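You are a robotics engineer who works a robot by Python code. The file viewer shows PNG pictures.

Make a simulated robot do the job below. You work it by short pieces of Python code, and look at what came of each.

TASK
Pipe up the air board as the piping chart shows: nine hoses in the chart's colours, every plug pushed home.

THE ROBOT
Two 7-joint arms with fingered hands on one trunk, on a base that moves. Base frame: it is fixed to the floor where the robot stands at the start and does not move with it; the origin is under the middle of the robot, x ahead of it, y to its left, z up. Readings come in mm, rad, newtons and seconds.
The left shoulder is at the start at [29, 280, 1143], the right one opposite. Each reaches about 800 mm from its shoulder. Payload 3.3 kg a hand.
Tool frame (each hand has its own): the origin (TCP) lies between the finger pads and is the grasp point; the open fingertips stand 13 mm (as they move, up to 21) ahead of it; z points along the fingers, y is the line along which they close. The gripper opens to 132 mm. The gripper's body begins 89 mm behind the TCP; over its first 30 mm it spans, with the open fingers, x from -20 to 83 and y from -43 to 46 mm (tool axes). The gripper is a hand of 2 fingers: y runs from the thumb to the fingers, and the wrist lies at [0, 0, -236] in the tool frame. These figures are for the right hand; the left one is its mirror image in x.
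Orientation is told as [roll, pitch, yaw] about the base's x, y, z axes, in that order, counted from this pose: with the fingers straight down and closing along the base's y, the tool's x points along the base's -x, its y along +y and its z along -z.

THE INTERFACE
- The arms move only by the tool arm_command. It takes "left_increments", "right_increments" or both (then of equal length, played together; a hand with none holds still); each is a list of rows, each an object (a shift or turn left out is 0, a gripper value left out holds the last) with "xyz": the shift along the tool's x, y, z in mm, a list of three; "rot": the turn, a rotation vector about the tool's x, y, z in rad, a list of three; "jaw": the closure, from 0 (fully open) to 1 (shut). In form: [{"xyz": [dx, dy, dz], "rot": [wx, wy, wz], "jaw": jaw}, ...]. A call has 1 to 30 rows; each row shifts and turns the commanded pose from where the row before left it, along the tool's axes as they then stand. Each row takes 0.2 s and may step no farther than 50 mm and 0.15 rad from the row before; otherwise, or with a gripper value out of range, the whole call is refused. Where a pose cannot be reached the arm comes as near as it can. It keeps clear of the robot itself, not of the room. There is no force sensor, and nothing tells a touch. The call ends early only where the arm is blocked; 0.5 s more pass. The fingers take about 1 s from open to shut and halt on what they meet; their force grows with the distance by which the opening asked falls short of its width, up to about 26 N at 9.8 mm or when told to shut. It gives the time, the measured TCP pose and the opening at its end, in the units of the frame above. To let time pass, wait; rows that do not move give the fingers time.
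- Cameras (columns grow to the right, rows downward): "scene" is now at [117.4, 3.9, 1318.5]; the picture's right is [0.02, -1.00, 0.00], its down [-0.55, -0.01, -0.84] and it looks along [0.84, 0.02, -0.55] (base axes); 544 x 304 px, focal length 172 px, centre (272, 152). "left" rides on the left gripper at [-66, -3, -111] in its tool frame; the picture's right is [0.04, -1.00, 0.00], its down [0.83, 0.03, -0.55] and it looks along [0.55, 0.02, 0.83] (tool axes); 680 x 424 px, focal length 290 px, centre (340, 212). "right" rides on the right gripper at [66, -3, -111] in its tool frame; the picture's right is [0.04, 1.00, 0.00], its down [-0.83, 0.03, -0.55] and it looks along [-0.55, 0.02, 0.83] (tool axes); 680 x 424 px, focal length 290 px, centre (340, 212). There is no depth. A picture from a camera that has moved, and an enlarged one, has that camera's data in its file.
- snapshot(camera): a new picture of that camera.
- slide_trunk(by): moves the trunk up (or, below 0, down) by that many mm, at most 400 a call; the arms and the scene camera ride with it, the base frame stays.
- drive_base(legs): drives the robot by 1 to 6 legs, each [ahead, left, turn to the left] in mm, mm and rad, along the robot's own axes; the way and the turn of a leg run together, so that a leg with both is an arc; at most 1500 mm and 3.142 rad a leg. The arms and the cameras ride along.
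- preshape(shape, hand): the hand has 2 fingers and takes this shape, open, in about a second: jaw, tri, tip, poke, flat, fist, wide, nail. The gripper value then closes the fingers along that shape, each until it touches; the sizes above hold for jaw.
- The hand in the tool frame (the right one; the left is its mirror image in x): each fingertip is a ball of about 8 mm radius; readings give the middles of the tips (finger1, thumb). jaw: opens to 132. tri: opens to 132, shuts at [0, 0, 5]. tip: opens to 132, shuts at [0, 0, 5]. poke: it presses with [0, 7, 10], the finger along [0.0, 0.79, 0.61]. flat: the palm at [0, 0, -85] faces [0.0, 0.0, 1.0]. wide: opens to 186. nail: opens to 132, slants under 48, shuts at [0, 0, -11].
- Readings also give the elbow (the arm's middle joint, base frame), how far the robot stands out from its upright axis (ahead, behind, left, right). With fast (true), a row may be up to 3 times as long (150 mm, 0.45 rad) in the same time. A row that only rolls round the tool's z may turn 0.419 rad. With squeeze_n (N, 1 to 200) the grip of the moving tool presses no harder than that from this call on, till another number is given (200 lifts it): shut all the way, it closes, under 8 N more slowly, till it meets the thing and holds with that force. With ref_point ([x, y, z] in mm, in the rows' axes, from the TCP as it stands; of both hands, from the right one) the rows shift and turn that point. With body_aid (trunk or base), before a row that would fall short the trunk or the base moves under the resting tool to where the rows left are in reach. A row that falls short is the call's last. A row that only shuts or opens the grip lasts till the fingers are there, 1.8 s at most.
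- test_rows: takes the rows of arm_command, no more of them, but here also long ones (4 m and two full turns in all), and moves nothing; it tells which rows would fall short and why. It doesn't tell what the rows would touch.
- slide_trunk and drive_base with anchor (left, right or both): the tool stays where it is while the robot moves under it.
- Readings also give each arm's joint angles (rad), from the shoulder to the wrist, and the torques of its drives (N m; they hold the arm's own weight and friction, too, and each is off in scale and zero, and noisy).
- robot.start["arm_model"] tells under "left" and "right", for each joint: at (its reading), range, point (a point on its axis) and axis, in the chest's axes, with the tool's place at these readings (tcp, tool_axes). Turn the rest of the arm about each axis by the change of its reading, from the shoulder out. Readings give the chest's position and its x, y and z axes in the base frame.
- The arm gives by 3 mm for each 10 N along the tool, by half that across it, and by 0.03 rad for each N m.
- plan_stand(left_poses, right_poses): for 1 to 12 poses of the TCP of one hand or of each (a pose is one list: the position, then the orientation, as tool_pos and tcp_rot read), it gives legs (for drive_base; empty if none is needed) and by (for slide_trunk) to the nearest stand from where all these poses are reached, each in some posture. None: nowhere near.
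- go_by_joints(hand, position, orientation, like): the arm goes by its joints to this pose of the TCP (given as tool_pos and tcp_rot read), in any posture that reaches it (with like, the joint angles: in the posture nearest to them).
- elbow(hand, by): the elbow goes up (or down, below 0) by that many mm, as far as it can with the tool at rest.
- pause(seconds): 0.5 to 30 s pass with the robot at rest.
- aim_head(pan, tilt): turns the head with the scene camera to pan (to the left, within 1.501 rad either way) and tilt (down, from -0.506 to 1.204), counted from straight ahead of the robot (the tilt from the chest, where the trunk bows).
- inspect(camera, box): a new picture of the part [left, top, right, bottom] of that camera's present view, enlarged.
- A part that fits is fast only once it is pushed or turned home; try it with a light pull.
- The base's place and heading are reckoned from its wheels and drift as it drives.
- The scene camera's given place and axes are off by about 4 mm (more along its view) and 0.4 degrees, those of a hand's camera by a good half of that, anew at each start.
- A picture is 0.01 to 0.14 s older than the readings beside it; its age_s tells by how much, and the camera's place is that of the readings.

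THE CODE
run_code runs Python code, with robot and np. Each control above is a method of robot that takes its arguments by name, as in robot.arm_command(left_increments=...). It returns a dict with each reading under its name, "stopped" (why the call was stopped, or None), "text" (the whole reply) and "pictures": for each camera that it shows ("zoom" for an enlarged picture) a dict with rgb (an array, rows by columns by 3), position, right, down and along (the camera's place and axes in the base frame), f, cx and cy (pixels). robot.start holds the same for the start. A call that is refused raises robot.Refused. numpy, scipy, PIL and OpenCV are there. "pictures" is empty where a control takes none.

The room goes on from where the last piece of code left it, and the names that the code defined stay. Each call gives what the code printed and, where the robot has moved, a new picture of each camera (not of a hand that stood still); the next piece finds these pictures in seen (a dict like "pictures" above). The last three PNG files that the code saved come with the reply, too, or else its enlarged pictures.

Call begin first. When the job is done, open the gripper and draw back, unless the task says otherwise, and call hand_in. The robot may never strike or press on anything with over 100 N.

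Request:
begin()

```text
The code runs in /workdir/runs/start0.
time_s: 0.0
left_tool_pos: [288.3, 522.0, 976.5]
left_tcp_rot: [-0.002, 0.002, 0.001]
left_gripper_width: 131.9
left_shape: jaw
left_fingertips: [[-0.2, 74.0, 4.7], [-0.2, -75.2, 4.9]]
left_joint angles: [-0.054, 2.278, -0.077, 1.895, -1.129, 0.597, -2.67]
left_joint torques: [4.63, 10.68, 2.29, -2.47, -0.06, 0.13, 0.08]
left_elbow: [77.6, 501.9, 1325.4]
right_tool_pos: [367.4, -178.4, 1028.5]
right_tcp_rot: [-0.002, 0.002, 0.0]
right_gripper_width: 131.7
right_shape: jaw
right_fingertips: [[0.2, 73.7, 5.0], [0.3, -74.0, 5.1]]
right_joint angles: [2.33, 0.358, -1.822, 1.772, -1.461, 0.654, 1.365]
right_joint torques: [11.87, 1.09, 4.45, -2.19, 0.17, 0.11, 0.13]
right_elbow: [242.8, -357.3, 1323.5]
trunk travel left (down, up): [-425.0, 336.0]
robot x, y, heading: [1.0, -0.6, 0.002]
stands out: [413.0, 280.0, 605.0, 415.0]
chest position: [10.5, 0.9, 1143.6]
chest axes: [[0.999, -0.0001, -0.045], [0.0, 1.0, -0.0014], [0.045, 0.0014, 0.999]]
head pan, tilt: [0.023, 0.578]
at 0 s; pictures: scene, right, left
```

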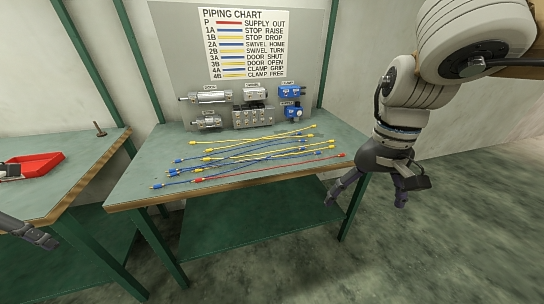

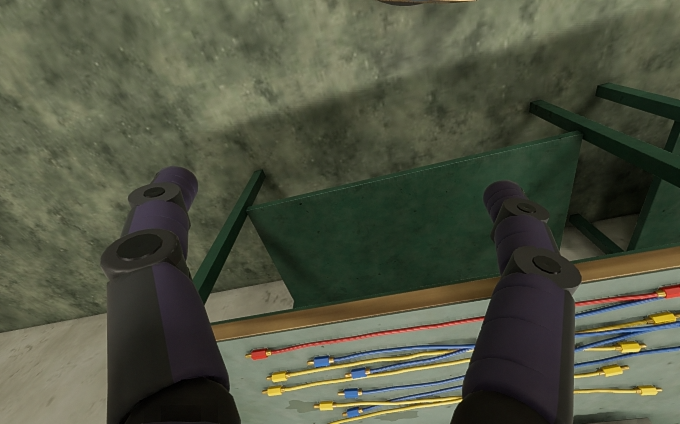

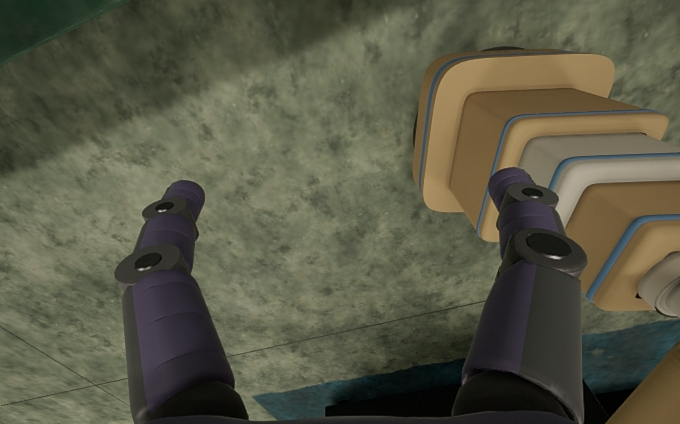

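```python
from PIL import Image
import os
print(robot.start.keys())
print(robot.start['arm_model'])
for k,v in robot.start['pictures'].items(): print(k,{a:b for a,b in v.items() if a!='rgb'})
r=robot.inspect(camera='scene',box=[190,0,310,90])
r2=robot.inspect(camera='scene',box=[170,70,320,140])
r3=robot.inspect(camera='scene',box=[140,110,360,200])
print(r3['text'])
print(r3['pictures']['zoom']['rgb'].shape)
```

```text
dict_keys(['stopped', 'text', 'time_s', 'left_tool_pos', 'left_tcp_rot', 'left_gripper_width', 'left_shape', 'left_fingertips', 'left_joint angles', 'left_joint torques', 'left_elbow', 'right_tool_pos', 'right_tcp_rot', 'right_gripper_width', 'right_shape', 'right_fingertips', 'right_joint angles', 'right_joint torques', 'right_elbow', 'trunk travel left (down, up)', 'robot x, y, heading', 'stands out', 'chest position', 'chest axes', 'head pan, tilt', 'pictures', 'arm_model'])
{'left': {'at': [-0.05445, 2.27765, -0.0761, 1.89578, -1.12888, 0.59743, -2.67018], 'range': [[-1.15192, 2.96706], [-0.40143, 2.56563], [-2.56563, 2.56563], [0.03491, 2.51327], [-1.46608, 1.46608], [-2.00713, 2.00713], [-3.00197, 3.00197]], 'point': [[16.4, 212.6, 1.1], [16.4, 278.6, 1.2], [19.3, 345.0, 58.0], [54.2, 501.2, 187.3], [248.3, 483.3, 142.3], [269.1, 518.9, 84.7], [271.7, 519.0, 29.8]], 'axis': [[0.0001, -1.0, -0.0014], [0.9987, 0.0001, -0.0513], [-0.0333, -0.7595, -0.6496], [-0.1149, 0.6486, -0.7524], [-0.3485, -0.7356, -0.5809], [-0.89, 0.4541, -0.0411], [-0.0471, -0.0018, 0.9989]], 'slides': [False, False, False, False, False, False, False], 'tcp': [280.2, 519.3, -151.4], 'tool_axes': [[-0.9989, 0.0, -0.0471], [-0.0001, 1.0, 0.0018], [0.0471, 0.0018, -0.9989]]}, 'right': {'at': [2.32914, 0.35814, -1.82143, 1.77133, -1.46032, 0.65397, 1.3645], 'range': [[-1.15192, 2.96706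], [-0.40143, 2.56563], [-2.56563, 2.56563], [0.03491, 2.51327], [-1.46608, 1.46608], [-2.00713, 2.00713], [-3.00197, 3.00197]], 'point': [[16.4, -215.7, 0.5], [16.4, -281.8, 0.4], [75.7, -312.5, 56.9], [225.6, -358.4, 190.1], [300.9, -173.2, 193.7], [345.7, -181.9, 139.6], [348.3, -181.9, 84.6]], 'axis': [[0.0001, -1.0, -0.0014], [0.69, 0.001, -0.7238], [0.6779, -0.3514, 0.6458], [-0.6056, 0.2311, 0.7615], [0.7473, -0.1636, 0.644], [0.2049, 0.9787, 0.0108], [0.0471, 0.0012, -0.9989]], 'slides': [False, False, False, False, False, False, False], 'tcp': [356.8, -181.7, -96.5], 'tool_axes': [[-0.9989, 0.0003, -0.0471], [0.0003, 1.0, 0.0012], [0.0471, 0.0012, -0.9989]]}}
scene {'position': array([ 117.4,    3.9, 1318.5]), 'right': array([ 0.0227, -0.9997,  0.0013]), 'down': array([-0.5483, -0.0136, -0.8361]), 'along': array([ 0.8359,  0.0183, -0.5485]), 'f': 172.3, 'cx': 272.0, 'cy': 152.0, 'age_s': 0.054}
right {'position': array([ 301.9, -182.5, 1139.8]), 'right': array([-0.0404,  0.9992, -0.0022]), 'down': array([0.8322, 0.035 , 0.5534]), 'along': array([ 0.553 ,  0.0205, -0.8329]), 'f': 290.4, 'cx': 340.0, 'cy': 212.0, 'age_s': 0.026}
left {'position': array([ 354.5,  519.8, 1087. ]), 'right': array([-0.0391, -0.9993,  0.001 ]), 'down': array([-0.8325,  0.0331,  0.5531]), 'along': array([-0.5527,  0.0208, -0.8331]), 'f': 290.4, 'cx': 340.0, 'cy': 212.0, 'age_s': 0.034}
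2.47 times; it has an f, cx and cy of its own
(304, 544, 3)
at 0 s; pictures: 002_zoom.png, 003_zoom.png, 004_zoom.png
```

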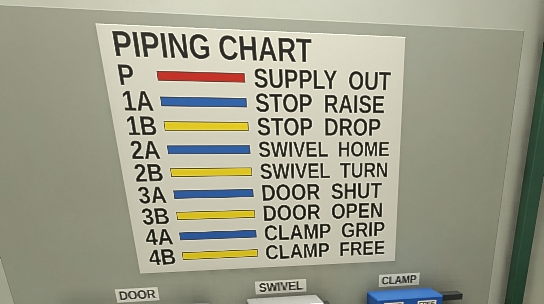

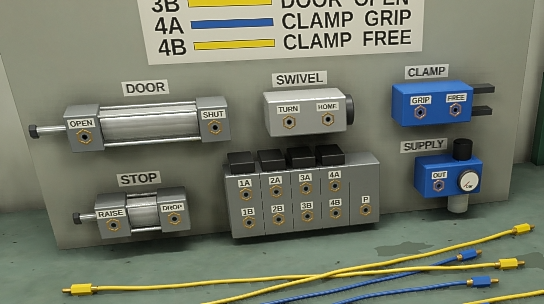

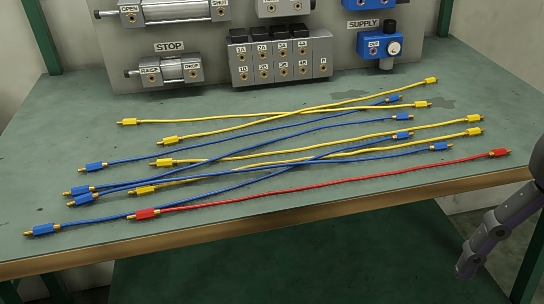

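```python
import cv2
from scipy.spatial.transform import Rotation as Rot
R0=np.array([[-1,0,0],[0,1,0],[0,0,-1.]])
def rpy2R(r): return Rot.from_euler('xyz',r).as_matrix()@R0
def R2rpy(R): return Rot.from_matrix(R@R0.T).as_euler('xyz')
def ray(p,u,v):
    d=np.array(p['along'])+np.array(p['right'])*(u-p['cx'])/p['f']+np.array(p['down'])*(v-p['cy'])/p['f']
    return np.array(p['position'],float),d/np.linalg.norm(d)
def proj(p,X):
    d=np.array(X)-np.array(p['position']);z=d@p['along']
    return np.array([p['cx']+p['f']*(d@p['right'])/z,p['cy']+p['f']*(d@p['down'])/z]).T
def onz(p,u,v,z):
    o,d=ray(p,u,v);return o+d*(z-o[2])/d[2]
def tri(rays):
    A=np.zeros((3,3));b=np.zeros(3)
    for o,d in rays:
        M=np.eye(3)-np.outer(d,d);A+=M;b+=M@o
    X=np.linalg.solve(A,b)
    return X,[float(np.linalg.norm(np.cross(X-o,d))) for o,d in rays]
np.set_printoptions(precision=3,suppress=True,linewidth=150)
S0=robot.start['pictures']
a=robot.inspect(camera='scene',box=[225,95,285,135])
b=robot.inspect(camera='scene',box=[145,150,215,195])
c=robot.inspect(camera='right',box=[230,330,430,424])
```

```text
at 0 s; pictures: 005_zoom.png, 006_zoom.png, 007_zoom.png
```

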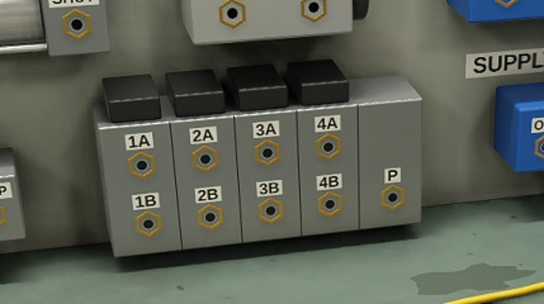

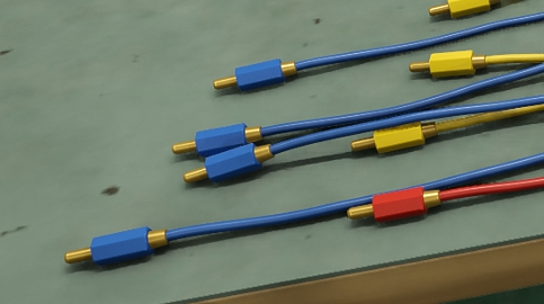

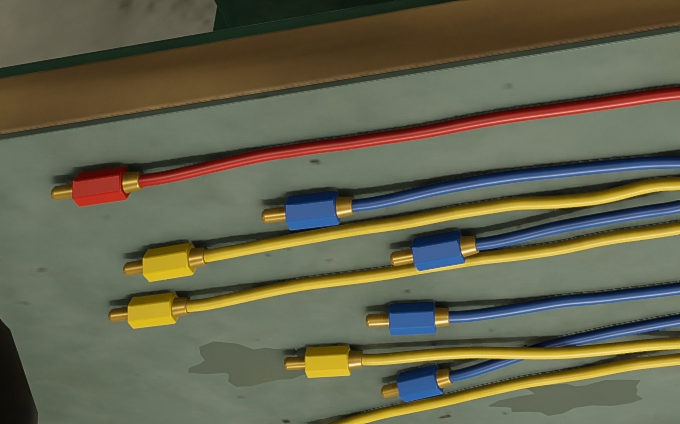

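```python
z3=r3['pictures']['zoom'];zc=c['pictures']['zoom']
for s,t in [((498,152),(100,185)),((440,146),(312,211)),((473,132),(168,261)),((473,119),(151,310)),((420,104),(327,361))]:
    print(tri([ray(z3,*s),ray(zc,*t)]))
```

```text
(array([ 786.489, -303.336,  863.428]), [4.170849123813696, 4.170849123813626])
(array([ 795.599, -195.87 ,  869.111]), [4.122566515615071, 4.12256651561525])
(array([ 855.397, -274.175,  865.041]), [4.104169937091548, 4.104169937091689])
(array([ 907.963, -287.757,  865.643]), [3.9054710726154505, 3.905471072615674])
(array([ 976.428, -186.843,  862.614]), [5.109170585410747, 5.109170585411059])
at 0 s; pictures: none, as the robot has not moved
```

```python
s=S0['scene']
for n,p in dict(fl=(103,206),fm=(240,180),fr=(352,162),bl=(157,124),br=(323,109)).items(): print(n,onz(s,*p,858))
z2=r2['pictures']['zoom']
for n,p in dict(bl=(59,249),br=(501,207)).items(): print(n,onz(z2,*p,858))
for p in [(42,229),(146,213),(84,198),(80,191),(96,166),(144,190),(164,162),(170,141),(129,121),(430,81),(393,98),(420,104),(402,116),(402,135),(473,119),(473,132),(440,146),(498,152)]: print(p,onz(z3,*p,865))
r=robot.aim_head(pan=0.0,tilt=1.1)
```

```text
fl [481.456 568.079 858.   ]
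fm [616.891 139.61  858.   ]
fr [ 746.369 -340.965  858.   ]
bl [1130.68   769.831  858.   ]
br [1446.119 -368.094  858.   ]
bl [1025.697  532.493  858.   ]
br [1219.439 -217.181  858.   ]
(42, 229) [569.059 437.1   865.   ]
(146, 213) [607.372 295.569 865.   ]
(84, 198) [640.381 409.829 865.   ]
(80, 191) [657.822 425.337 865.   ]
(96, 166) [728.055 432.159 865.   ]
(144, 190) [662.987 320.055 865.   ]
(164, 162) [743.315 314.078 865.   ]
(170, 141) [813.828 326.457 865.   ]
(129, 121) [889.275 438.92  865.   ]
(430, 81) [1106.415 -234.751  865.   ]
(393, 98) [1010.259 -131.607  865.   ]
(420, 104) [ 981.893 -189.739  865.   ]
(402, 116) [ 925.308 -141.879  865.   ]
(402, 135) [ 847.455 -132.13   865.   ]
(473, 119) [ 916.033 -292.092  865.   ]
(473, 132) [ 862.595 -278.02   865.   ]
(440, 146) [ 809.01  -200.526  865.   ]
(498, 152) [ 791.014 -306.199  865.   ]
at 1 s; pictures: scene
```

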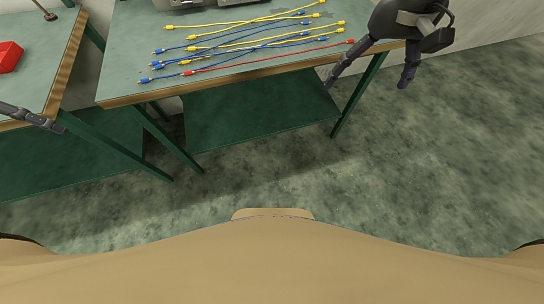

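```python
def save(p,name,scale=1):
    im=Image.fromarray(p['rgb'] if isinstance(p,dict) else p)
    if scale!=1: im=im.resize((int(im.width*scale),int(im.height*scale)),Image.LANCZOS)
    im.save(name)
p0=seen['scene']
print(onz(p0,234,209,300),onz(p0,310,209,300))
a=robot.aim_head(pan=0.9,tilt=0.8)['pictures']['scene'];save(a,'a.png',2)
b=robot.aim_head(pan=-0.9,tilt=0.8)['pictures']['scene'];save(b,'b.png',2)
r=robot.aim_head(pan=0.0,tilt=0.8)
print(r['text'])
print(onz(S0['scene'],52,222,858),onz(S0['scene'],131,129,858))
```

```text
[236.93  207.589 300.   ] [ 237.431 -206.345  300.   ]
Traceback (most recent call last):
  File "code5", line 7, in <module>
    a=robot.aim_head(pan=0.9,tilt=0.8)['pictures']['scene'];save(a,'a.png',2)
      ~~~~~~~~~~~~~~~~~~~~~~~~~~~~~~~~~~~~~~~~~~~~^^^^^^^^^
KeyError: 'scene'
at 3 s; pictures: scene
```

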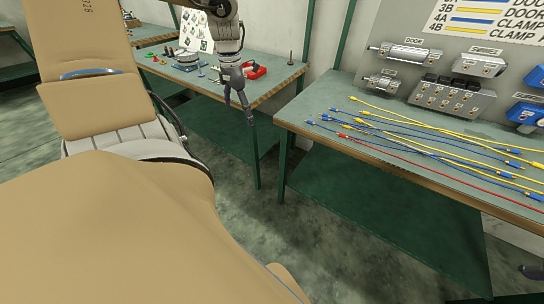

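```python
print(onz(S0['scene'],52,222,858),onz(S0['scene'],131,129,858))
robot.aim_head(pan=0.0,tilt=0.75)
r=robot.drive_base(legs=[[0,-100,0],[0,0,0.265],[260,-20,0]])
print(r['text'])
```

```text
[419.707 671.09  858.   ] [1053.758  885.26   858.   ]
time_s: 9.0
left_tool_pos: [399.6, 530.0, 976.2]
left_tcp_rot: [-0.001, 0.003, 0.272]
left_gripper_width: 131.9
left_shape: jaw
left_fingertips: [[-0.2, 74.0, 4.7], [-0.2, -75.2, 4.9]]
left_joint angles: [-0.058, 2.278, -0.075, 1.894, -1.129, 0.6, -2.67]
left_joint torques: [5.15, 11.14, 2.11, -2.13, -0.03, 0.11, 0.12]
left_elbow: [199.2, 454.5, 1326.7]
right_tool_pos: [664.9, -123.5, 1029.2]
right_tcp_rot: [-0.001, 0.004, 0.272]
right_gripper_width: 131.7
right_shape: jaw
right_fingertips: [[0.2, 73.7, 5.0], [0.3, -74.0, 5.1]]
right_joint angles: [2.328, 0.356, -1.822, 1.768, -1.461, 0.654, 1.363]
right_joint torques: [12.11, 1.45, 4.77, -1.88, 0.13, 0.09, 0.17]
right_elbow: [593.3, -325.9, 1321.7]
trunk travel left (down, up): [-425.0, 336.0]
robot x, y, heading: [262.5, -51.1, 0.275]
stands out: [413.0, 299.0, 605.0, 415.0]
chest position: [273.5, -45.8, 1143.0]
chest axes: [[0.962, 0.2692, -0.0454], [-0.2696, 0.963, -0.0014], [0.0433, 0.0136, 0.999]]
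head pan, tilt: [0.0, 0.75]
at 9 s; pictures: scene, right, left
```

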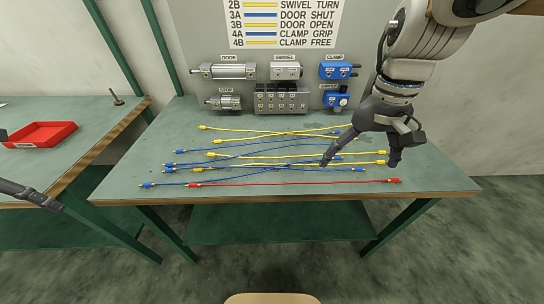

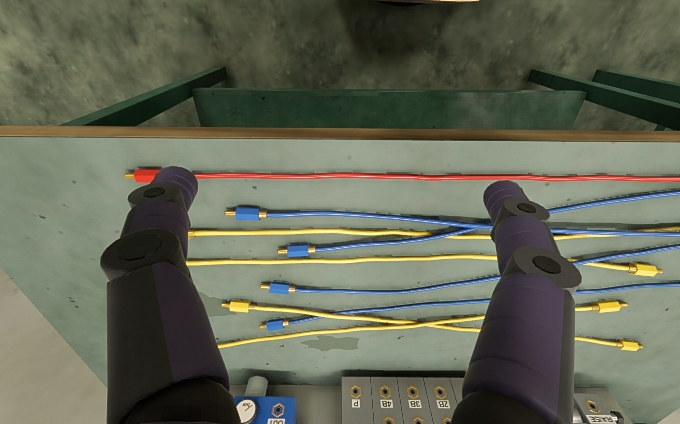

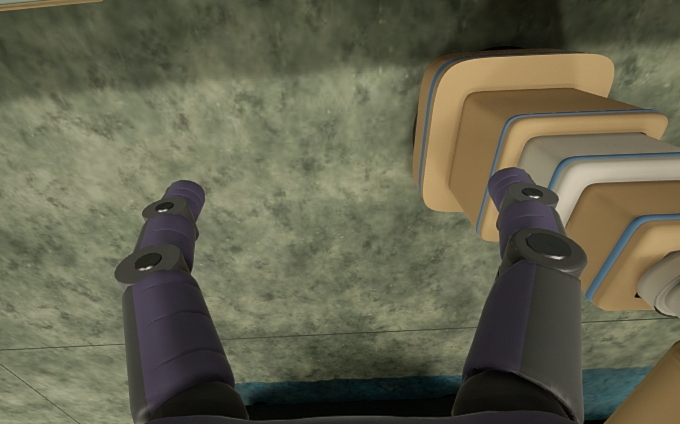

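```python
from scipy.optimize import least_squares
AM=robot.start['arm_model']
ST={'r':r}
def upd(r):
    if 'left_tool_pos' in r: ST['r']=r
    return r
def chest(r=None):
    r=r or ST['r'];return np.array(r['chest position'],float),np.array(r['chest axes'],float).T
def rodr(a,t):
    K=np.array([[0,-a[2],a[1]],[a[2],0,-a[0]],[-a[1],a[0],0]]);return np.eye(3)+np.sin(t)*K+(1-np.cos(t))*K@K
MOD={h:dict(at=np.array(AM[h]['at']),pt=np.array(AM[h]['point']),ax=np.array([np.array(a)/np.linalg.norm(a) for a in AM[h]['axis']]),tcp=np.array(AM[h]['tcp']),R=np.array(AM[h]['tool_axes']).T,rng=np.array(AM[h]['range'])) for h in ('left','right')}
def fk(h,q,ch=None,full=False):
    m=MOD[h];cp,cR=ch or chest();R=cR.copy();t=cp.copy();P=[];A=[]
    for i in range(7):
        P.append(R@m['pt'][i]+t);A.append(R@m['ax'][i])
        Ri=rodr(m['ax'][i],q[i]-m['at'][i]);t=t+R@(m['pt'][i]-Ri@m['pt'][i]);R=R@Ri
    p=R@m['tcp']+t;Rt=R@m['R']
    return (p,Rt,np.array(P),np.array(A)) if full else (p,Rt)
def ik(h,p,R,q0,ch=None,it=60,mg=0.05):
    lo,hi=MOD[h]['rng'].T;lo=lo+mg;hi=hi-mg;q=np.clip(np.array(q0,float),lo,hi)
    for k in range(it):
        pp,RR,P,A=fk(h,q,ch,True)
        e=np.r_[(p-pp)/300,Rot.from_matrix(R@RR.T).as_rotvec()]
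        if np.linalg.norm(e)<1e-3: return q,True
        J=np.vstack([np.cross(A,pp-P).T/300,A.T])
        for _ in range(3):
            dq=J.T@np.linalg.solve(J@J.T+0.003*np.eye(6),e)
            bad=((q<=lo+1e-6)&(dq<0))|((q>=hi-1e-6)&(dq>0))
            if not bad.any():break
            J[:,bad]=0
        dq*=min(1,0.4/(np.abs(dq).max()+1e-9))
        q=np.clip(q+dq,lo,hi)
    return q,False
def margin(h,q):
    lo,hi=MOD[h]['rng'].T;return float(np.minimum(q-lo,hi-q).min())
rs=np.random.RandomState(0)
def iks(h,p,R,ch=None,n=25):
    lo,hi=MOD[h]['rng'].T;out=[]
    for i in range(n):
        q,ok=ik(h,p,R,lo+(hi-lo)*rs.rand(7),ch)
        if ok: out.append(q)
    return sorted(out,key=lambda q:-margin(h,q))
for h in ('left','right'):
    p,R=fk(h,r[h+'_joint angles']);print(p,R2rpy(R),r[h+'_tool_pos'])
# tool orientation: az = heading of fingers, tilt below the horizontal, camera on top (up=True)
def toolR(h,az,tilt,up=True,roll=0):
    f=np.array([np.cos(az),np.sin(az),0]);z=f*np.cos(tilt)-np.array([0,0,1])*np.sin(tilt);top=f*np.sin(tilt)+np.array([0,0,1])*np.cos(tilt)
    x=top if (h=='right')==up else -top
    R=np.array([x,np.cross(z,x),z]).T
    return Rot.from_rotvec(f*roll).as_matrix()@R
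sc=robot.inspect(camera='scene',box=[180,45,370,125])['pictures']['zoom']
```

```text
[396.388 527.316 977.921] [-0.001  0.001  0.274] [399.6, 530.0, 976.2]
[ 661.824 -125.654 1030.447] [-0.001 -0.001  0.272] [664.9, -123.5, 1029.2]
at 9 s; pictures: 015_zoom.png
```

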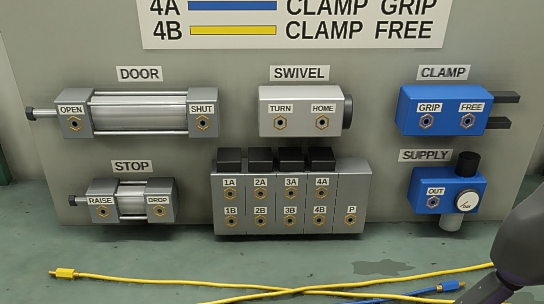

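```python
pa=dict(OPEN=(85,137),SHUT=(215,127),TURN=(289,122),HOME=(327,119),GRIP=(420,113),FREE=(455,110),RAISE=(113,225),DROP=(174,219),OUT=(439,186),P=(366,210),A1=(246,195),A2=(276,192),A3=(306,189),A4=(335,186),B1=(249,223),B2=(279,220),B3=(307,217),B4=(336,213))
pb=dict(OPEN=(75,124),SHUT=(203,123),TURN=(280,123),HOME=(323,123),GRIP=(427,122),FREE=(468,121),RAISE=(103,212),DROP=(160,211),OUT=(433,202),P=(351,219),A1=(230,194),A2=(261,194),A3=(291,194),A4=(322,193),B1=(232,221),B2=(261,221),B3=(290,220),B4=(319,220))
PR={}
for k in pa:
    X,e=tri([ray(z2,*pa[k]),ray(sc,*pb[k])]);PR[k]=X;print(k,X,round(e[0],1))
s=seen['scene']
print([onz(s,*p,858) for p in [(88,199),(483,190),(280,195)]])
```

```text
OPEN [ 972.44   417.938 1059.093] 0.9
SHUT [1016.098  247.035 1061.902] 1.1
TURN [1035.58   143.413 1064.789] 1.7
HOME [1063.478   90.019 1061.255] 1.1
GRIP [1121.811  -49.533 1055.983] 3.0
FREE [1166.074 -108.329 1048.911] 3.6
RAISE [979.982 412.512 923.584] 1.0
DROP [1010.375  329.2    921.318] 1.6
OUT [1162.252  -89.187  920.425] 4.3
P [1112.846   36.016  896.233] 3.7
A1 [1035.619  218.992  952.257] 2.4
A2 [1052.652  174.643  950.544] 2.0
A3 [1056.639  127.847  954.666] 2.5
A4 [1081.31    84.067  950.538] 2.7
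B1 [1048.599  222.367  898.988] 2.3
B2 [1056.349  175.059  901.638] 2.9
B3 [1082.591  132.767  895.809] 3.1
B4 [1080.38    84.319  904.37 ] 3.4
[array([486.636, 571.627, 858.   ]), array([ 837.544, -559.848,  858.   ]), array([651.761,  34.835, 858.   ])]
at 9 s; pictures: none, as the robot has not moved
```

```python
AZ=0.272
n=np.array([np.cos(AZ),np.sin(AZ),0]);l=np.array([-np.sin(AZ),np.cos(AZ),0]);up=np.array([0,0,1.])
O=np.array([262.5,-51.1,0])
RW=np.array([n,l,up]).T
def W(X): return (np.array(X)-O)@RW
def Bs(x): return O+np.array(x,float)@RW.T
for k in PR: print(k,W(PR[k]))
def pose6(p,R): return [float(x) for x in list(p)+list(R2rpy(R))]
for t in (0.5,0.7):
  for h in ('right','left'):
    ps=[pose6(Bs([810,y,z]),toolR(h,AZ,t)) for y,z in [(0,900),(-150,900),(100,950),(0,1060)]]
    print(t,h,robot.plan_stand(**{h+'_poses':ps})['text'])
```

```text
OPEN [ 809.85   261.063 1059.093]
SHUT [ 805.989   84.714 1061.902]
TURN [ 796.916  -20.333 1064.789]
HOME [ 809.443  -79.259 1061.255]
GRIP [ 828.14  -229.352 1055.983]
FREE [ 854.98  -297.878 1048.911]
RAISE [815.658 253.81  923.584]
DROP [822.55  165.395 921.318]
OUT [ 856.441 -278.413  920.425]
P [ 842.487 -144.54   896.233]
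A1 [817.258  52.457 952.257]
A2 [821.75    5.163 950.544]
A3 [813.019 -40.984 954.666]
A4 [825.021 -89.783 950.538]
B1 [830.668  52.221 898.988]
B2 [825.423   4.57  901.638]
B3 [839.338 -43.217 895.809]
B4 [824.192 -89.289 904.37 ]
0.5 right legs: [[75.0, 75.0, 0.0], [0.0, 0.0, 0.524]]
by: 0.0
0.5 left legs: [[225.0, -225.0, 0.0]]
by: 0.0
0.7 right legs: [[225.0, 150.0, 0.0]]
by: 0.0
0.7 left legs: [[225.0, -225.0, 0.0]]
by: -100.0
at 9 s; pictures: scene
```

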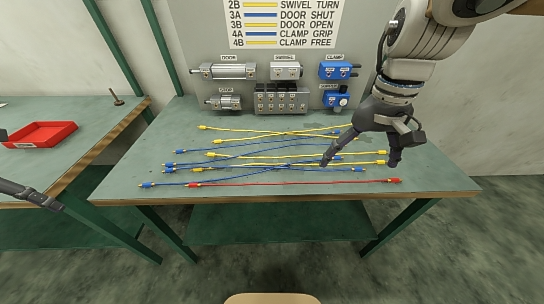

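```python
s=seen['scene'];save(s,'a.png',3)
print(W(onz(s,160,263,0)),W(onz(s,362,259,0)))
X,e=tri([ray(s,186,245),ray(S0['scene'],178,263)]);print(W(X),e)
X,e=tri([ray(s,88,199),ray(S0['scene'],103,206)]);print(W(X),e)
for h in ('right',):
    p,R,P,A=fk(h,r[h+'_joint angles'],full=True);print(W(P),W(p))
    print(np.linalg.norm(np.diff(P,axis=0),axis=1))
for t in (0.35,0.5,0.7):
  for z in (900,1060):
    for y in (-280,0,160):
        best=None
        for x in range(860,560,-20):
            if iks('right',Bs([x,y,z]),toolR('right',AZ,t),n=6): best=x;break
        print(t,z,y,best)
```

```text
[435.015 734.414   0.   ] [ 460.557 -598.13     0.   ]
[459.214 486.538 260.332] [2.4814492804385493, 2.481449280438311]
[386.558 546.24  850.858] [1.3264656129650643, 1.3264656129650405]
[[  28.634 -213.541 1143.057]
 [  28.694 -279.643 1143.05 ]
 [  90.635 -310.035 1196.816]
 [ 246.692 -355.187 1323.015]
 [ 322.148 -170.015 1322.908]
 [ 364.402 -178.856 1266.816]
 [ 364.466 -178.958 1211.752]] [ 364.614 -179.095 1030.447]
[ 66.102  87.471 205.715 199.956  70.781  55.063]
0.35 900 -280 780
0.35 900 0 700
0.35 900 160 None
0.35 1060 -280 800
0.35 1060 0 720
0.35 1060 160 None
0.5 900 -280 780
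0.5 900 0 700
0.5 900 160 None
0.5 1060 -280 780
0.5 1060 0 700
0.5 1060 160 None
0.7 900 -280 760
0.7 900 0 660
0.7 900 160 None
0.7 1060 -280 760
0.7 1060 0 660
0.7 1060 160 None
at 9 s; pictures: a.png
```

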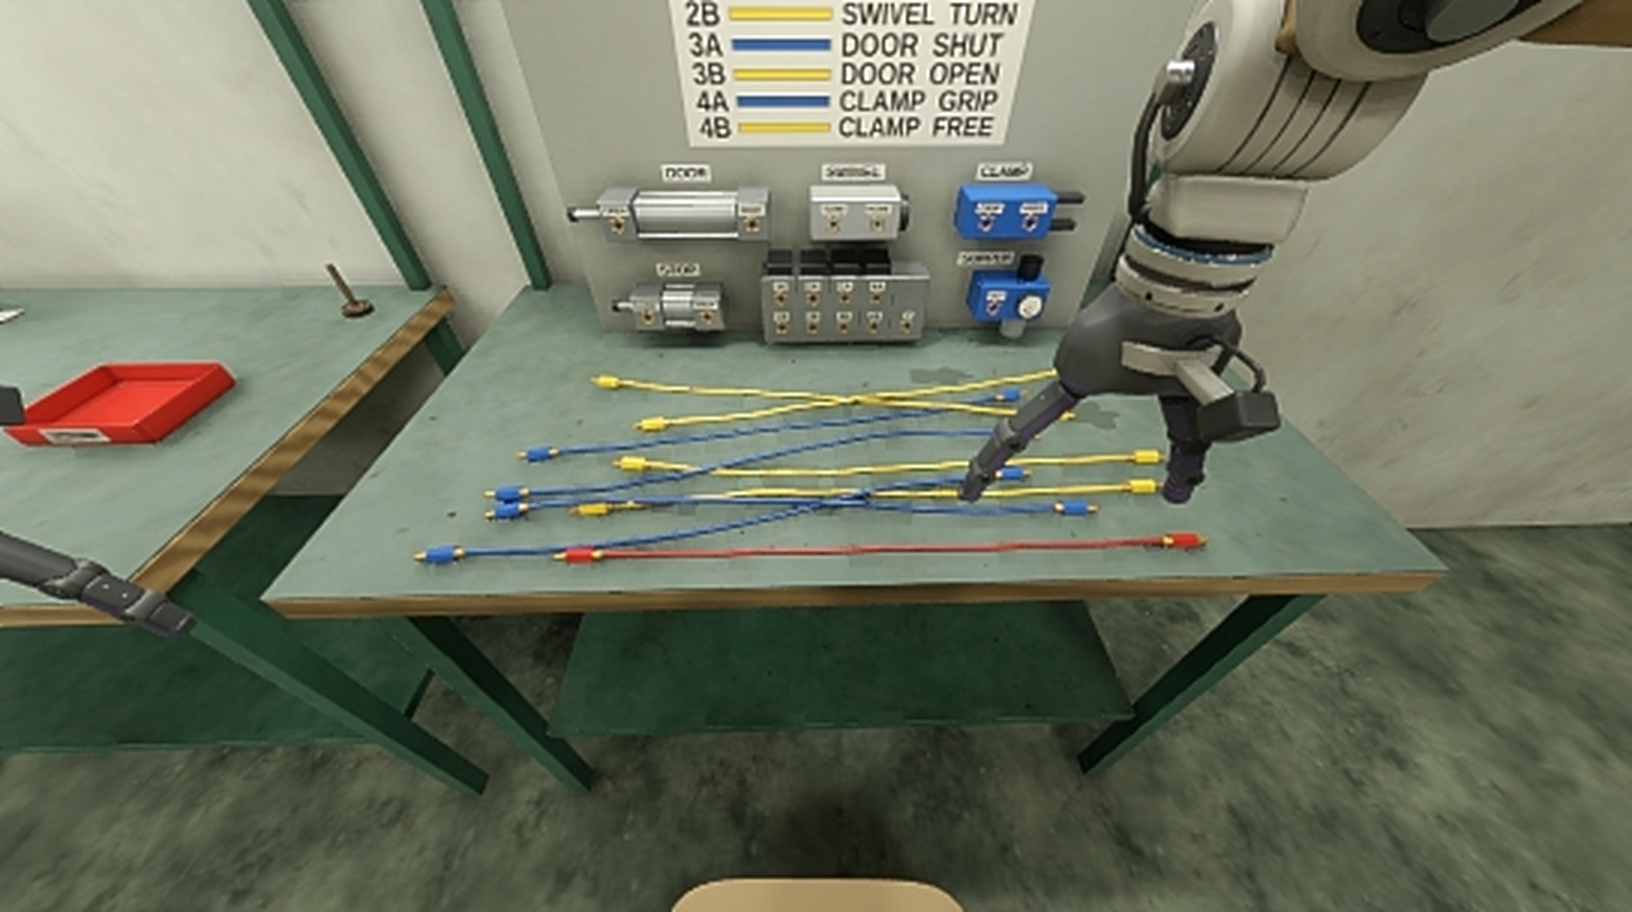

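```python
import time
cp,cR=chest()
def chs(dx,dy=0,dz=0): return (cp+n*dx+l*dy+up*dz,cR)
t0=time.time()
for t in (0.6,0.8):
  for name,az in (('out',np.pi/2),('in',-np.pi/2)):
    print('tilt',t,name,'left hand; rows x, cols y=-300,-100,100,200,300,400')
    for x in (300,400,500,600):
        row=[]
        for y in (-300,-100,100,200,300,400):
            q=iks('left',Bs([x,y,868]),toolR('left',AZ+az,t),n=8)
            row.append(round(margin('left',q[0]),2) if q else None)
        print(x,row)
print(time.time()-t0)
```

```text
tilt 0.6 out left hand; rows x, cols y=-300,-100,100,200,300,400
300 [None, None, None, None, None, None]
400 [None, None, None, None, None, None]
500 [None, None, None, None, 0.06, None]
600 [None, None, None, None, None, None]
tilt 0.6 in left hand; rows x, cols y=-300,-100,100,200,300,400
300 [None, 0.14, 0.1, 0.43, 0.58, 0.27]
400 [None, 0.22, 0.23, 0.66, 0.13, 0.11]
500 [None, 0.21, None, None, 0.26, None]
600 [None, None, None, None, None, None]
tilt 0.8 out left hand; rows x, cols y=-300,-100,100,200,300,400
300 [None, None, None, None, 0.16, 0.05]
400 [None, None, None, None, 0.05, None]
500 [None, None, None, 0.05, None, None]
600 [None, None, None, None, None, None]
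tilt 0.8 in left hand; rows x, cols y=-300,-100,100,200,300,400
300 [None, 0.06, 0.22, 0.23, 0.4, 0.59]
400 [None, 0.22, 0.08, 0.05, 0.41, 0.14]
500 [None, 0.1, 0.31, 0.64, 0.1, 0.11]
600 [None, None, None, None, None, None]
47.334452867507935
at 9 s; pictures: none, as the robot has not moved
```

```python
def fkb(h,Q,ch):
    m=MOD[h];cp,cR=ch;N=len(Q);R=np.tile(cR,(N,1,1));t=np.tile(cp,(N,1));P=[];A=[]
    for i in range(7):
        a=m['ax'][i];pt=m['pt'][i];P.append(R@pt+t);A.append(R@a)
        K=np.array([[0,-a[2],a[1]],[a[2],0,-a[0]],[-a[1],a[0],0]]);d=(Q[:,i]-m['at'][i])[:,None,None]
        Ri=np.eye(3)+np.sin(d)*K+(1-np.cos(d))*(K@K)
        t=t+np.einsum('nij,nj->ni',R,pt-Ri@pt);R=R@Ri
    return R@m['tcp']+t,R@m['R'],np.stack(P,1),np.stack(A,1)
def ikb(h,p,R,ch=None,N=40,Q=None,it=70,opt=True):
    ch=ch or chest();lo,hi=MOD[h]['rng'].T
    Q=lo+(hi-lo)*(0.1+0.8*rs.rand(N,7)) if Q is None else np.array(Q,float).reshape(-1,7)
    for k in range(it):
        pp,RR,P,A=fkb(h,Q,ch)
        e=np.hstack([(p-pp)/300,Rot.from_matrix(R@RR.transpose(0,2,1)).as_rotvec()])
        J=np.concatenate([np.cross(A,pp[:,None]-P)/300,A],2).transpose(0,2,1)
        Jp=J.transpose(0,2,1)@np.linalg.inv(J@J.transpose(0,2,1)+(0.004 if k<it-10 else 0.0005)*np.eye(6))
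        dq=np.einsum('nij,nj->ni',Jp,e)
        if opt and k<it-10:
            g=0.25*(np.exp(-(Q-lo)/0.2)-np.exp(-(hi-Q)/0.2))
            dq+=g-np.einsum('nij,nj->ni',Jp@J,g)
        dq*=np.minimum(1,0.4/(np.abs(dq).max(1)+1e-9))[:,None]
        Q=np.clip(Q+dq,lo+0.02,hi-0.02)
    ok=np.linalg.norm(e,axis=1)<3e-3
    return sorted(Q[ok],key=lambda q:-margin(h,q))
def fam(qs):
    out=[]
    for q in qs:
        if all(np.abs(q-o).max()>0.8 for o in out): out.append(q)
    return out
t0=time.time()
for t in (0.6,0.8):
  print('tilt',t)
  for (x,y,z,az) in [(660,200,900,0),(660,280,1060,0),(660,100,950,0),(550,100,980,-0.8),(450,0,868,-1.57),(300,0,868,-1.57),(550,150,868,-1.57),(400,150,868,-1.57)]:
    print((x,y,z,az))
    for q in fam(ikb('left',Bs([x,y,z]),toolR('left',AZ+az,t)))[:3]: print('    ',q.round(2),round(margin('left',q),2),W(fk('left',q,full=True)[2][3]).round())
print(time.time()-t0)
```

```text
tilt 0.6
(660, 200, 900, 0)
     [ 1.66  0.4  -1.91  1.39 -0.65 -0.68 -2.34] 0.66 [ 306.  371. 1148.]
     [ 0.81  0.23 -0.56  1.44 -0.19 -1.14  2.33] 0.63 [244. 332. 952.]
(660, 280, 1060, 0)
     [ 2.06  0.59 -1.93  1.47 -0.87 -0.36 -2.31] 0.6 [ 264.  421. 1246.]
     [ 1.04  0.05  0.11  1.49 -0.77 -1.5   2.22] 0.45 [ 288.  299. 1010.]
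     [ 0.99 -0.01 -0.05  1.55  0.22 -1.53  1.4 ] 0.39 [281. 277. 997.]
(660, 100, 950, 0)
     [ 1.63  0.14 -1.61  1.19 -0.93 -0.78 -2.34] 0.53 [ 321.  292. 1147.]
     [ 0.99  0.03 -0.75  1.33 -0.03 -1.29  2.35] 0.43 [277. 271. 990.]
(550, 100, 980, -0.8)
     [ 2.    0.63 -2.13  1.81 -0.28 -0.14 -2.77] 0.24 [ 264.  434. 1223.]
     [ 0.81 -0.37  0.01  1.73  1.12 -1.87 -0.08] 0.03 [236. 176. 966.]
     [ 1.06  0.45 -0.54  1.69 -1.29 -0.51  2.98] 0.03 [ 270.  394. 1023.]
(450, 0, 868, -1.57)
     [ 1.24  0.44 -1.28  1.37 -0.89  0.29  2.44] 0.56 [ 287.  379. 1050.]
(300, 0, 868, -1.57)
     [ 0.87  0.61 -1.01  2.11 -0.99 -0.14  2.68] 0.32 [224. 428. 983.]
     [ 1.67  0.59 -2.18  2.14 -0.09 -0.06  2.88] 0.13 [ 283.  425. 1143.]
(550, 150, 868, -1.57)
     [ 1.52  0.34 -1.98  0.57 -0.56  1.18  2.4 ] 0.54 [ 309.  354. 1105.]
     [ 1.31 -0.06  0.86  0.35  0.76 -1.74 -0.94] 0.26 [ 313.  284. 1074.]
     [ 1.39  0.29 -2.36  0.32  0.77  1.29 -2.76] 0.21 [ 301.  344. 1060.]
(400, 150, 868, -1.57)
     [ 1.22  0.93 -1.34  1.69 -0.84  0.48  2.39] 0.61 [ 212.  498. 1074.]
tilt 0.8
(660, 200, 900, 0)
     [ 1.72  0.31 -1.87  1.18 -0.86 -0.4  -2.32] 0.61 [ 313.  345. 1165.]
     [ 0.92  0.09 -0.33  1.27 -0.48 -1.31  2.36] 0.49 [268. 299. 977.]
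     [ 0.84 -0.09 -0.25  1.29  0.33 -1.33  1.5 ] 0.31 [255. 248. 962.]
(660, 280, 1060, 0)
     [ 2.13  0.43 -2.02  1.18 -0.97 -0.02 -2.34] 0.49 [ 273.  380. 1269.]
     [ 1.23  0.    0.19  1.23 -0.82 -1.67  2.21] 0.34 [ 308.  288. 1059.]
     [ 1.22 -0.   -0.19  1.24  0.77 -1.67  0.98] 0.34 [ 308.  274. 1057.]
(660, 100, 950, 0)
     [ 1.75  0.   -1.7   0.9  -1.05 -0.41 -2.32] 0.41 [ 317.  254. 1178.]
     [ 1.09 -0.09 -0.5   1.13 -0.32 -1.4   2.39] 0.31 [ 290.  241. 1020.]
     [ 1.04 -0.25 -0.47  1.08  0.56 -1.37  1.54] 0.16 [ 277.  198. 1013.]
(550, 100, 980, -0.8)
     [ 2.06  0.51 -2.07  1.68 -0.54  0.04 -2.67] 0.33 [ 274.  402. 1246.]
     [ 0.85 -0.32 -0.04  1.66  0.67 -1.92  0.4 ] 0.08 [248. 187. 974.]
(450, 0, 868, -1.57)
     [ 1.4   0.36 -1.39  1.37 -0.99  0.21  2.57] 0.43 [ 305.  357. 1087.]
(300, 0, 868, -1.57)
     [ 1.16  0.52 -1.21  2.13 -1.09 -0.2   2.95] 0.05 [ 271.  404. 1035.]
(550, 150, 868, -1.57)
     [ 1.62  0.29 -2.02  0.64 -0.75  1.02  2.34] 0.54 [ 314.  341. 1134.]
     [ 1.35 -0.12  0.64  0.36  0.99 -1.72 -1.04] 0.28 [ 315.  262. 1090.]
     [ 1.14 -0.21  0.91  0.8  -0.4  -1.91  0.13] 0.1 [ 294.  242. 1027.]
(400, 150, 868, -1.57)
     [ 1.38  0.87 -1.41  1.76 -0.97  0.34  2.51] 0.49 [ 233.  485. 1098.]
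     [ 1.99 -0.15  2.53  1.68  1.42  0.14 -2.87] 0.03 [ 306.  253. 1229.]
     [-1.13  2.44  0.65  1.82 -0.13  0.48  2.83] 0.02 [ 251.  457. 1212.]
2.663208246231079
at 9 s; pictures: none, as the robot has not moved
```

```python
for t in (0.95,):
  print('tilt',t)
  for (x,y,z,az) in [(660,200,900,0),(660,280,1060,0),(660,100,950,0),(620,100,950,0),(620,0,950,0),(660,400,950,0),(550,100,980,-0.8),(450,0,868,-1.57),(300,0,868,-1.57),(550,150,868,-1.57),(400,150,868,-1.57),(400,350,868,1.57),(300,400,868,1.57),(450,300,868,1.57)]:
    print((x,y,z,az))
    for q in fam(ikb('left',Bs([x,y,z]),toolR('left',AZ+az,t,False)))[:2]: print('    ',q.round(2),round(margin('left',q),2),W(fk('left',q,full=True)[2][3]).round())
```

```text
tilt 0.95
(660, 200, 900, 0)
     [ 1.78  0.18 -1.97  0.94 -0.93 -0.1   0.81] 0.54 [ 317.  309. 1180.]
     [ 1.15  0.09 -0.35  0.94 -0.92 -1.26 -0.4 ] 0.49 [ 300.  298. 1037.]
(660, 280, 1060, 0)
     [ 2.12  0.26 -2.1   0.83 -1.07  0.28  0.67] 0.39 [ 287.  331. 1270.]
     [ 1.39 -0.03 -0.19  0.95  0.85 -1.71 -2.25] 0.29 [ 318.  267. 1105.]
(660, 100, 950, 0)
     [ 1.49 -0.11 -0.69  0.54 -1.01 -1.07 -0.05] 0.29 [ 316.  231. 1130.]
     [ 1.2  -0.18 -0.36  0.9  -0.29 -1.46 -0.88] 0.22 [ 299.  218. 1052.]
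(620, 100, 950, 0)
     [ 1.92 -0.03 -1.97  1.02 -1.08 -0.07  1.09] 0.37 [ 308.  247. 1221.]
     [ 1.2  -0.15 -0.28  1.   -1.11 -1.54 -0.14] 0.26 [ 302.  231. 1054.]
(620, 0, 950, 0)
     [ 1.39 -0.33 -0.58  0.63 -0.76 -1.33 -0.18] 0.07 [ 298.  173. 1106.]
(660, 400, 950, 0)
     [ 1.16  0.25  0.26  0.94 -0.81 -1.44 -1.12] 0.56 [ 292.  361. 1044.]
     [ 1.88  0.58 -1.98  0.89 -0.91  0.12  0.42] 0.56 [ 280.  418. 1200.]
(550, 100, 980, -0.8)
     [ 2.01  0.42 -1.91  1.51 -0.82  0.16  0.42] 0.65 [ 287.  375. 1242.]
     [ 0.93 -0.3  -0.07  1.56  0.48 -1.98 -2.52] 0.03 [262. 194. 990.]
(450, 0, 868, -1.57)
     [ 1.68  0.27 -1.8   1.4  -0.78  0.33 -0.31] 0.67 [ 316.  333. 1155.]
(300, 0, 868, -1.57)
     [ 1.58  0.43 -1.65  2.12 -0.89 -0.13  0.05] 0.39 [ 304.  378. 1132.]
(550, 150, 868, -1.57)
     [ 1.7   0.24 -2.1   0.69 -0.81  0.95 -0.75] 0.47 [ 317.  327. 1153.]
     [ 1.26 -0.01  0.76  0.35 -1.08 -1.69 -2.3 ] 0.31 [ 309.  298. 1062.]
(400, 150, 868, -1.57)
     [ 1.71  0.79 -1.83  1.81 -0.82  0.33 -0.45] 0.64 [ 252.  468. 1158.]
     [-1.08  2.51  0.7   1.85 -0.3   0.41 -0.26] 0.06 [ 259.  438. 1231.]
(400, 350, 868, 1.57)
     [ 2.03  0.13 -2.42  1.69 -1.38  0.24  2.9 ] 0.08 [ 303.  299. 1242.]
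(300, 400, 868, 1.57)
(450, 300, 868, 1.57)
     [ 1.94 -0.09 -2.46  1.26 -1.42  0.38  2.7 ] 0.05 [ 308.  236. 1215.]
at 9 s; pictures: none, as the robot has not moved
```

```python
def pose(h):
    r=ST['r'];return np.array(r[h+'_tool_pos'],float),rpy2R(r[h+'_tcp_rot'])
def mkrows(p0,R0_,wps,smm=25,srad=0.1):
    rows=[];p=p0.copy();R=R0_.copy()
    for p1,R1 in wps:
        rv=Rot.from_matrix(R.T@R1).as_rotvec();N=max(1,int(np.ceil(max(np.linalg.norm(p1-p)/smm,np.linalg.norm(rv)/srad)-1e-6)))
        dp=(p1-p)/N
        for i in range(N):
            rows.append({'xyz':[float(x) for x in R.T@dp],'rot':[float(x) for x in rv/N]})
            R=R@Rot.from_rotvec(rv/N).as_matrix();p=p+dp
    return rows
def brief(h,r=None):
    r=r or ST['r'];print(h,'W',W(r[h+'_tool_pos']).round(1),'rot',np.round(r[h+'_tcp_rot'],3),'w',r[h+'_gripper_width'],'q',np.round(r[h+'_joint angles'],2),'t',r['time_s'],'STOP '+str(r['stopped']) if r['stopped'] else '')
def path(h,wps,smm=25,srad=0.1,jaw=None,test=True,quiet=False,**kw):
    p0,R0_=pose(h);rows=mkrows(p0,R0_,wps,smm,srad)
    if jaw is not None: rows[0]['jaw']=jaw
    for i in range(0,len(rows),30):
        r=upd(robot.arm_command(**{h+'_increments':rows[i:i+30]},**kw))
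        if r['stopped']: print('STOPPED',r['stopped']);break
    if not quiet: brief(h)
    err=np.linalg.norm(pose(h)[0]-wps[-1][0])
    if err>6: print('!! off target by',round(err,1),r['text'][:300])
    return r
def move(h,p=None,R=None,**kw):
    p0,R0_=pose(h);return path(h,[(p0 if p is None else np.array(p,float),R0_ if R is None else R)],**kw)
def grip(h,jaw,**kw):
    r=upd(robot.arm_command(**{h+'_increments':[{'jaw':float(jaw)}]},**kw));return r
def goj(h,p,R,like):
    r=upd(robot.go_by_joints(hand=h,position=[float(x) for x in p],orientation=[float(x) for x in R2rpy(R)],like=[float(x) for x in like]));brief(h);return r
TILT=0.9
def TR(h,az,t=None,roll=0): return toolR(h,AZ+az,TILT if t is None else t,False,roll)
upd(robot.pause(seconds=0.5))
move('left',Bs([288,480,1080]))
QN=np.array([1.9,0.5,-1.9,1.5,-0.9,0.1,0.6])
for h,y in (('left',240),('right',-240)):
    q=ikb(h,Bs([520,y,1080]),TR(h,0),Q=QN);print(q)
    try: goj(h,Bs([520,y,1080]),TR(h,0),q[0])
    except robot.Refused as e: print(e)
print(ST['r']['text'])
```

```text
left W [ 288.6  479.8 1079.8] rot [0.    0.001 0.272] w 131.9 q [ 0.02  2.52  0.04  1.82 -1.23  0.9  -2.69] t 10.9 
[array([ 2.473,  0.514, -2.088,  1.846, -1.12 ,  0.048,  1.299])]
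left W [ 520.9  241.1 1079.6] rot [-0.004  0.673 -2.872] w 131.9 q [ 2.43  0.54 -2.01  1.85 -1.19  0.02  1.29] t 15.3 
[array([ 2.476,  0.513, -2.09 ,  1.849, -1.121,  0.048,  1.304])]
right W [ 520.9 -240.6 1078.6] rot [ 0.001 -0.663  0.268] w 131.7 q [ 2.44  0.54 -2.02  1.85 -1.18  0.04  1.29] t 16.7 
time_s: 16.7
left_tool_pos: [699.0, 320.2, 1078.5]
left_tcp_rot: [0.0, 0.671, -2.871]
left_gripper_width: 131.9
left_shape: jaw
left_fingertips: [[-0.2, 74.0, 4.7], [-0.2, -75.2, 4.9]]
left_joint angles: [2.429, 0.541, -2.004, 1.854, -1.19, 0.021, 1.288]
left_joint torques: [8.76, -2.06, 2.39, -2.22, 0.24, -0.26, 0.11]
left_elbow: [361.0, 401.5, 1329.2]
right_tool_pos: [828.9, -142.9, 1078.6]
right_tcp_rot: [0.001, -0.663, 0.268]
right_gripper_width: 131.7
right_shape: jaw
right_fingertips: [[0.2, 73.7, 5.0], [0.3, -74.0, 5.1]]
right_joint angles: [2.44, 0.538, -2.021, 1.848, -1.18, 0.035, 1.288]
right_joint torques: [12.2, -0.5, 4.67, -2.17, 0.47, -0.44, 0.16]
right_elbow: [581.7, -386.9, 1330.4]
trunk travel left (down, up): [-425.0, 336.0]
robot x, y, heading: [262.3, -51.1, 0.275]
stands out: [538.0, 299.0, 477.0, 476.0]
chest position: [274.0, -47.4, 1144.0]
chest axes: [[0.962, 0.2693, -0.0456], [-0.2696, 0.963, -0.0001], [0.0439, 0.0124, 0.999]]
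head pan, tilt: [0.0, 0.75]
at 17 s; pictures: scene, right, left
```

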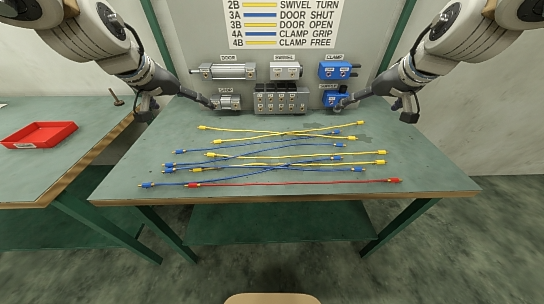

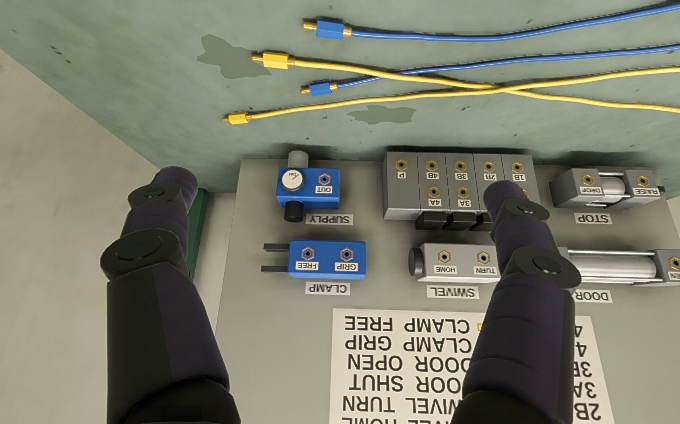

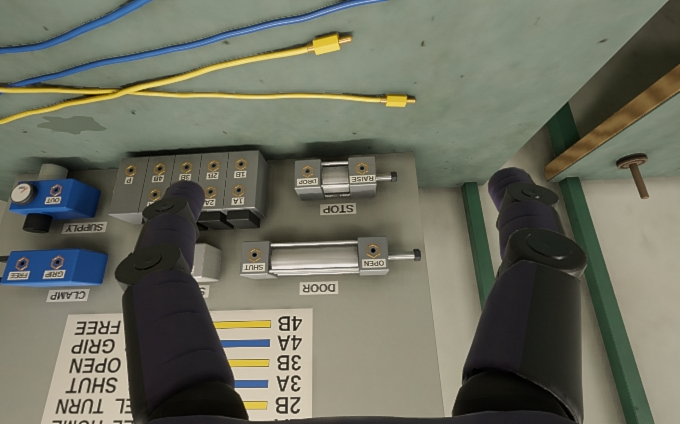

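```python
for h,y in (('left',240),('right',-240)): move(h,Bs([450,y,1080]),jaw=0.6)
t=ST['r']['time_s']
r=upd(robot.drive_base(legs=[[100,0,0]]));print(r['time_s']-t,r['stopped']);t=r['time_s']
r=upd(robot.drive_base(legs=[[50,0,0]]));print(r['time_s']-t,r['stopped'],r['robot x, y, heading'],r['left_fingertips'])
```

```text
left W [ 449.8  238.5 1082.2] rot [ 0.001  0.673 -2.873] w 51.7 q [ 2.55  0.61 -1.94  2.18 -1.27  0.05  1.53] t 18.6 
right W [ 448.7 -238.  1080.2] rot [ 0.001 -0.67   0.271] w 50.2 q [ 2.56  0.61 -1.96  2.18 -1.26  0.06  1.54] t 20.4 
1.8000000000000007 None
1.3000000000000007 None [406.0, -9.3, 0.27] [[0.5, 34.0, 4.8], [0.1, -34.8, 5.2]]
at 24 s; pictures: scene, right, left
```

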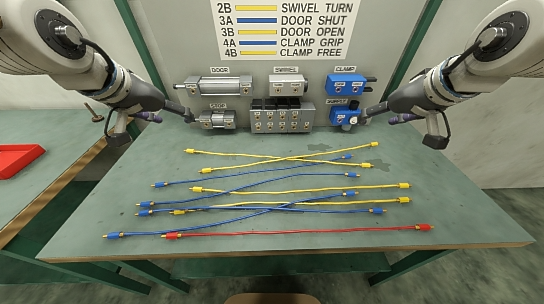

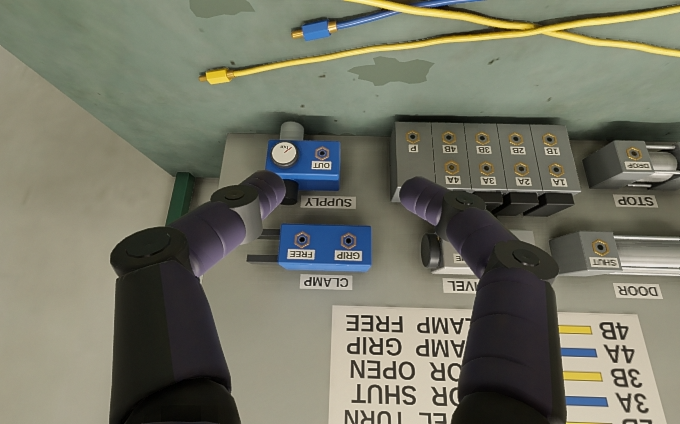

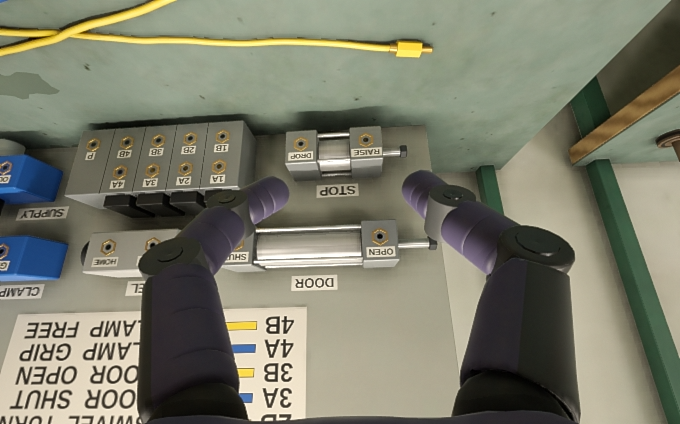

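```python
def snap(c): return robot.snapshot(camera=c)['pictures'][c]
def zoom(c,box): return robot.inspect(camera=c,box=[float(x) for x in box])['pictures']['zoom']
ims=[]
for sh in ('jaw','tip','nail','tri'):
    upd(robot.preshape(shape=sh,hand='right'))
    r=grip('right',0.86);print(sh,r['right_gripper_width'],r['right_fingertips'])
    ims.append(snap('right')['rgb'])
save(np.vstack([np.hstack(ims[:2]),np.hstack(ims[2:])]),'a.png')
```

```text
jaw 17.8 [[-0.2, 14.8, 4.6], [0.3, -16.9, 3.8]]
tip 20.7 [[0.0, 16.0, 4.9], [-0.5, -19.0, 4.1]]
nail 20.0 [[0.2, 16.2, -11.0], [-0.1, -19.5, -11.1]]
tri 17.5 [[0.3, 16.1, 4.4], [0.4, -17.4, 5.2]]
at 38 s; pictures: scene, right, a.png
```

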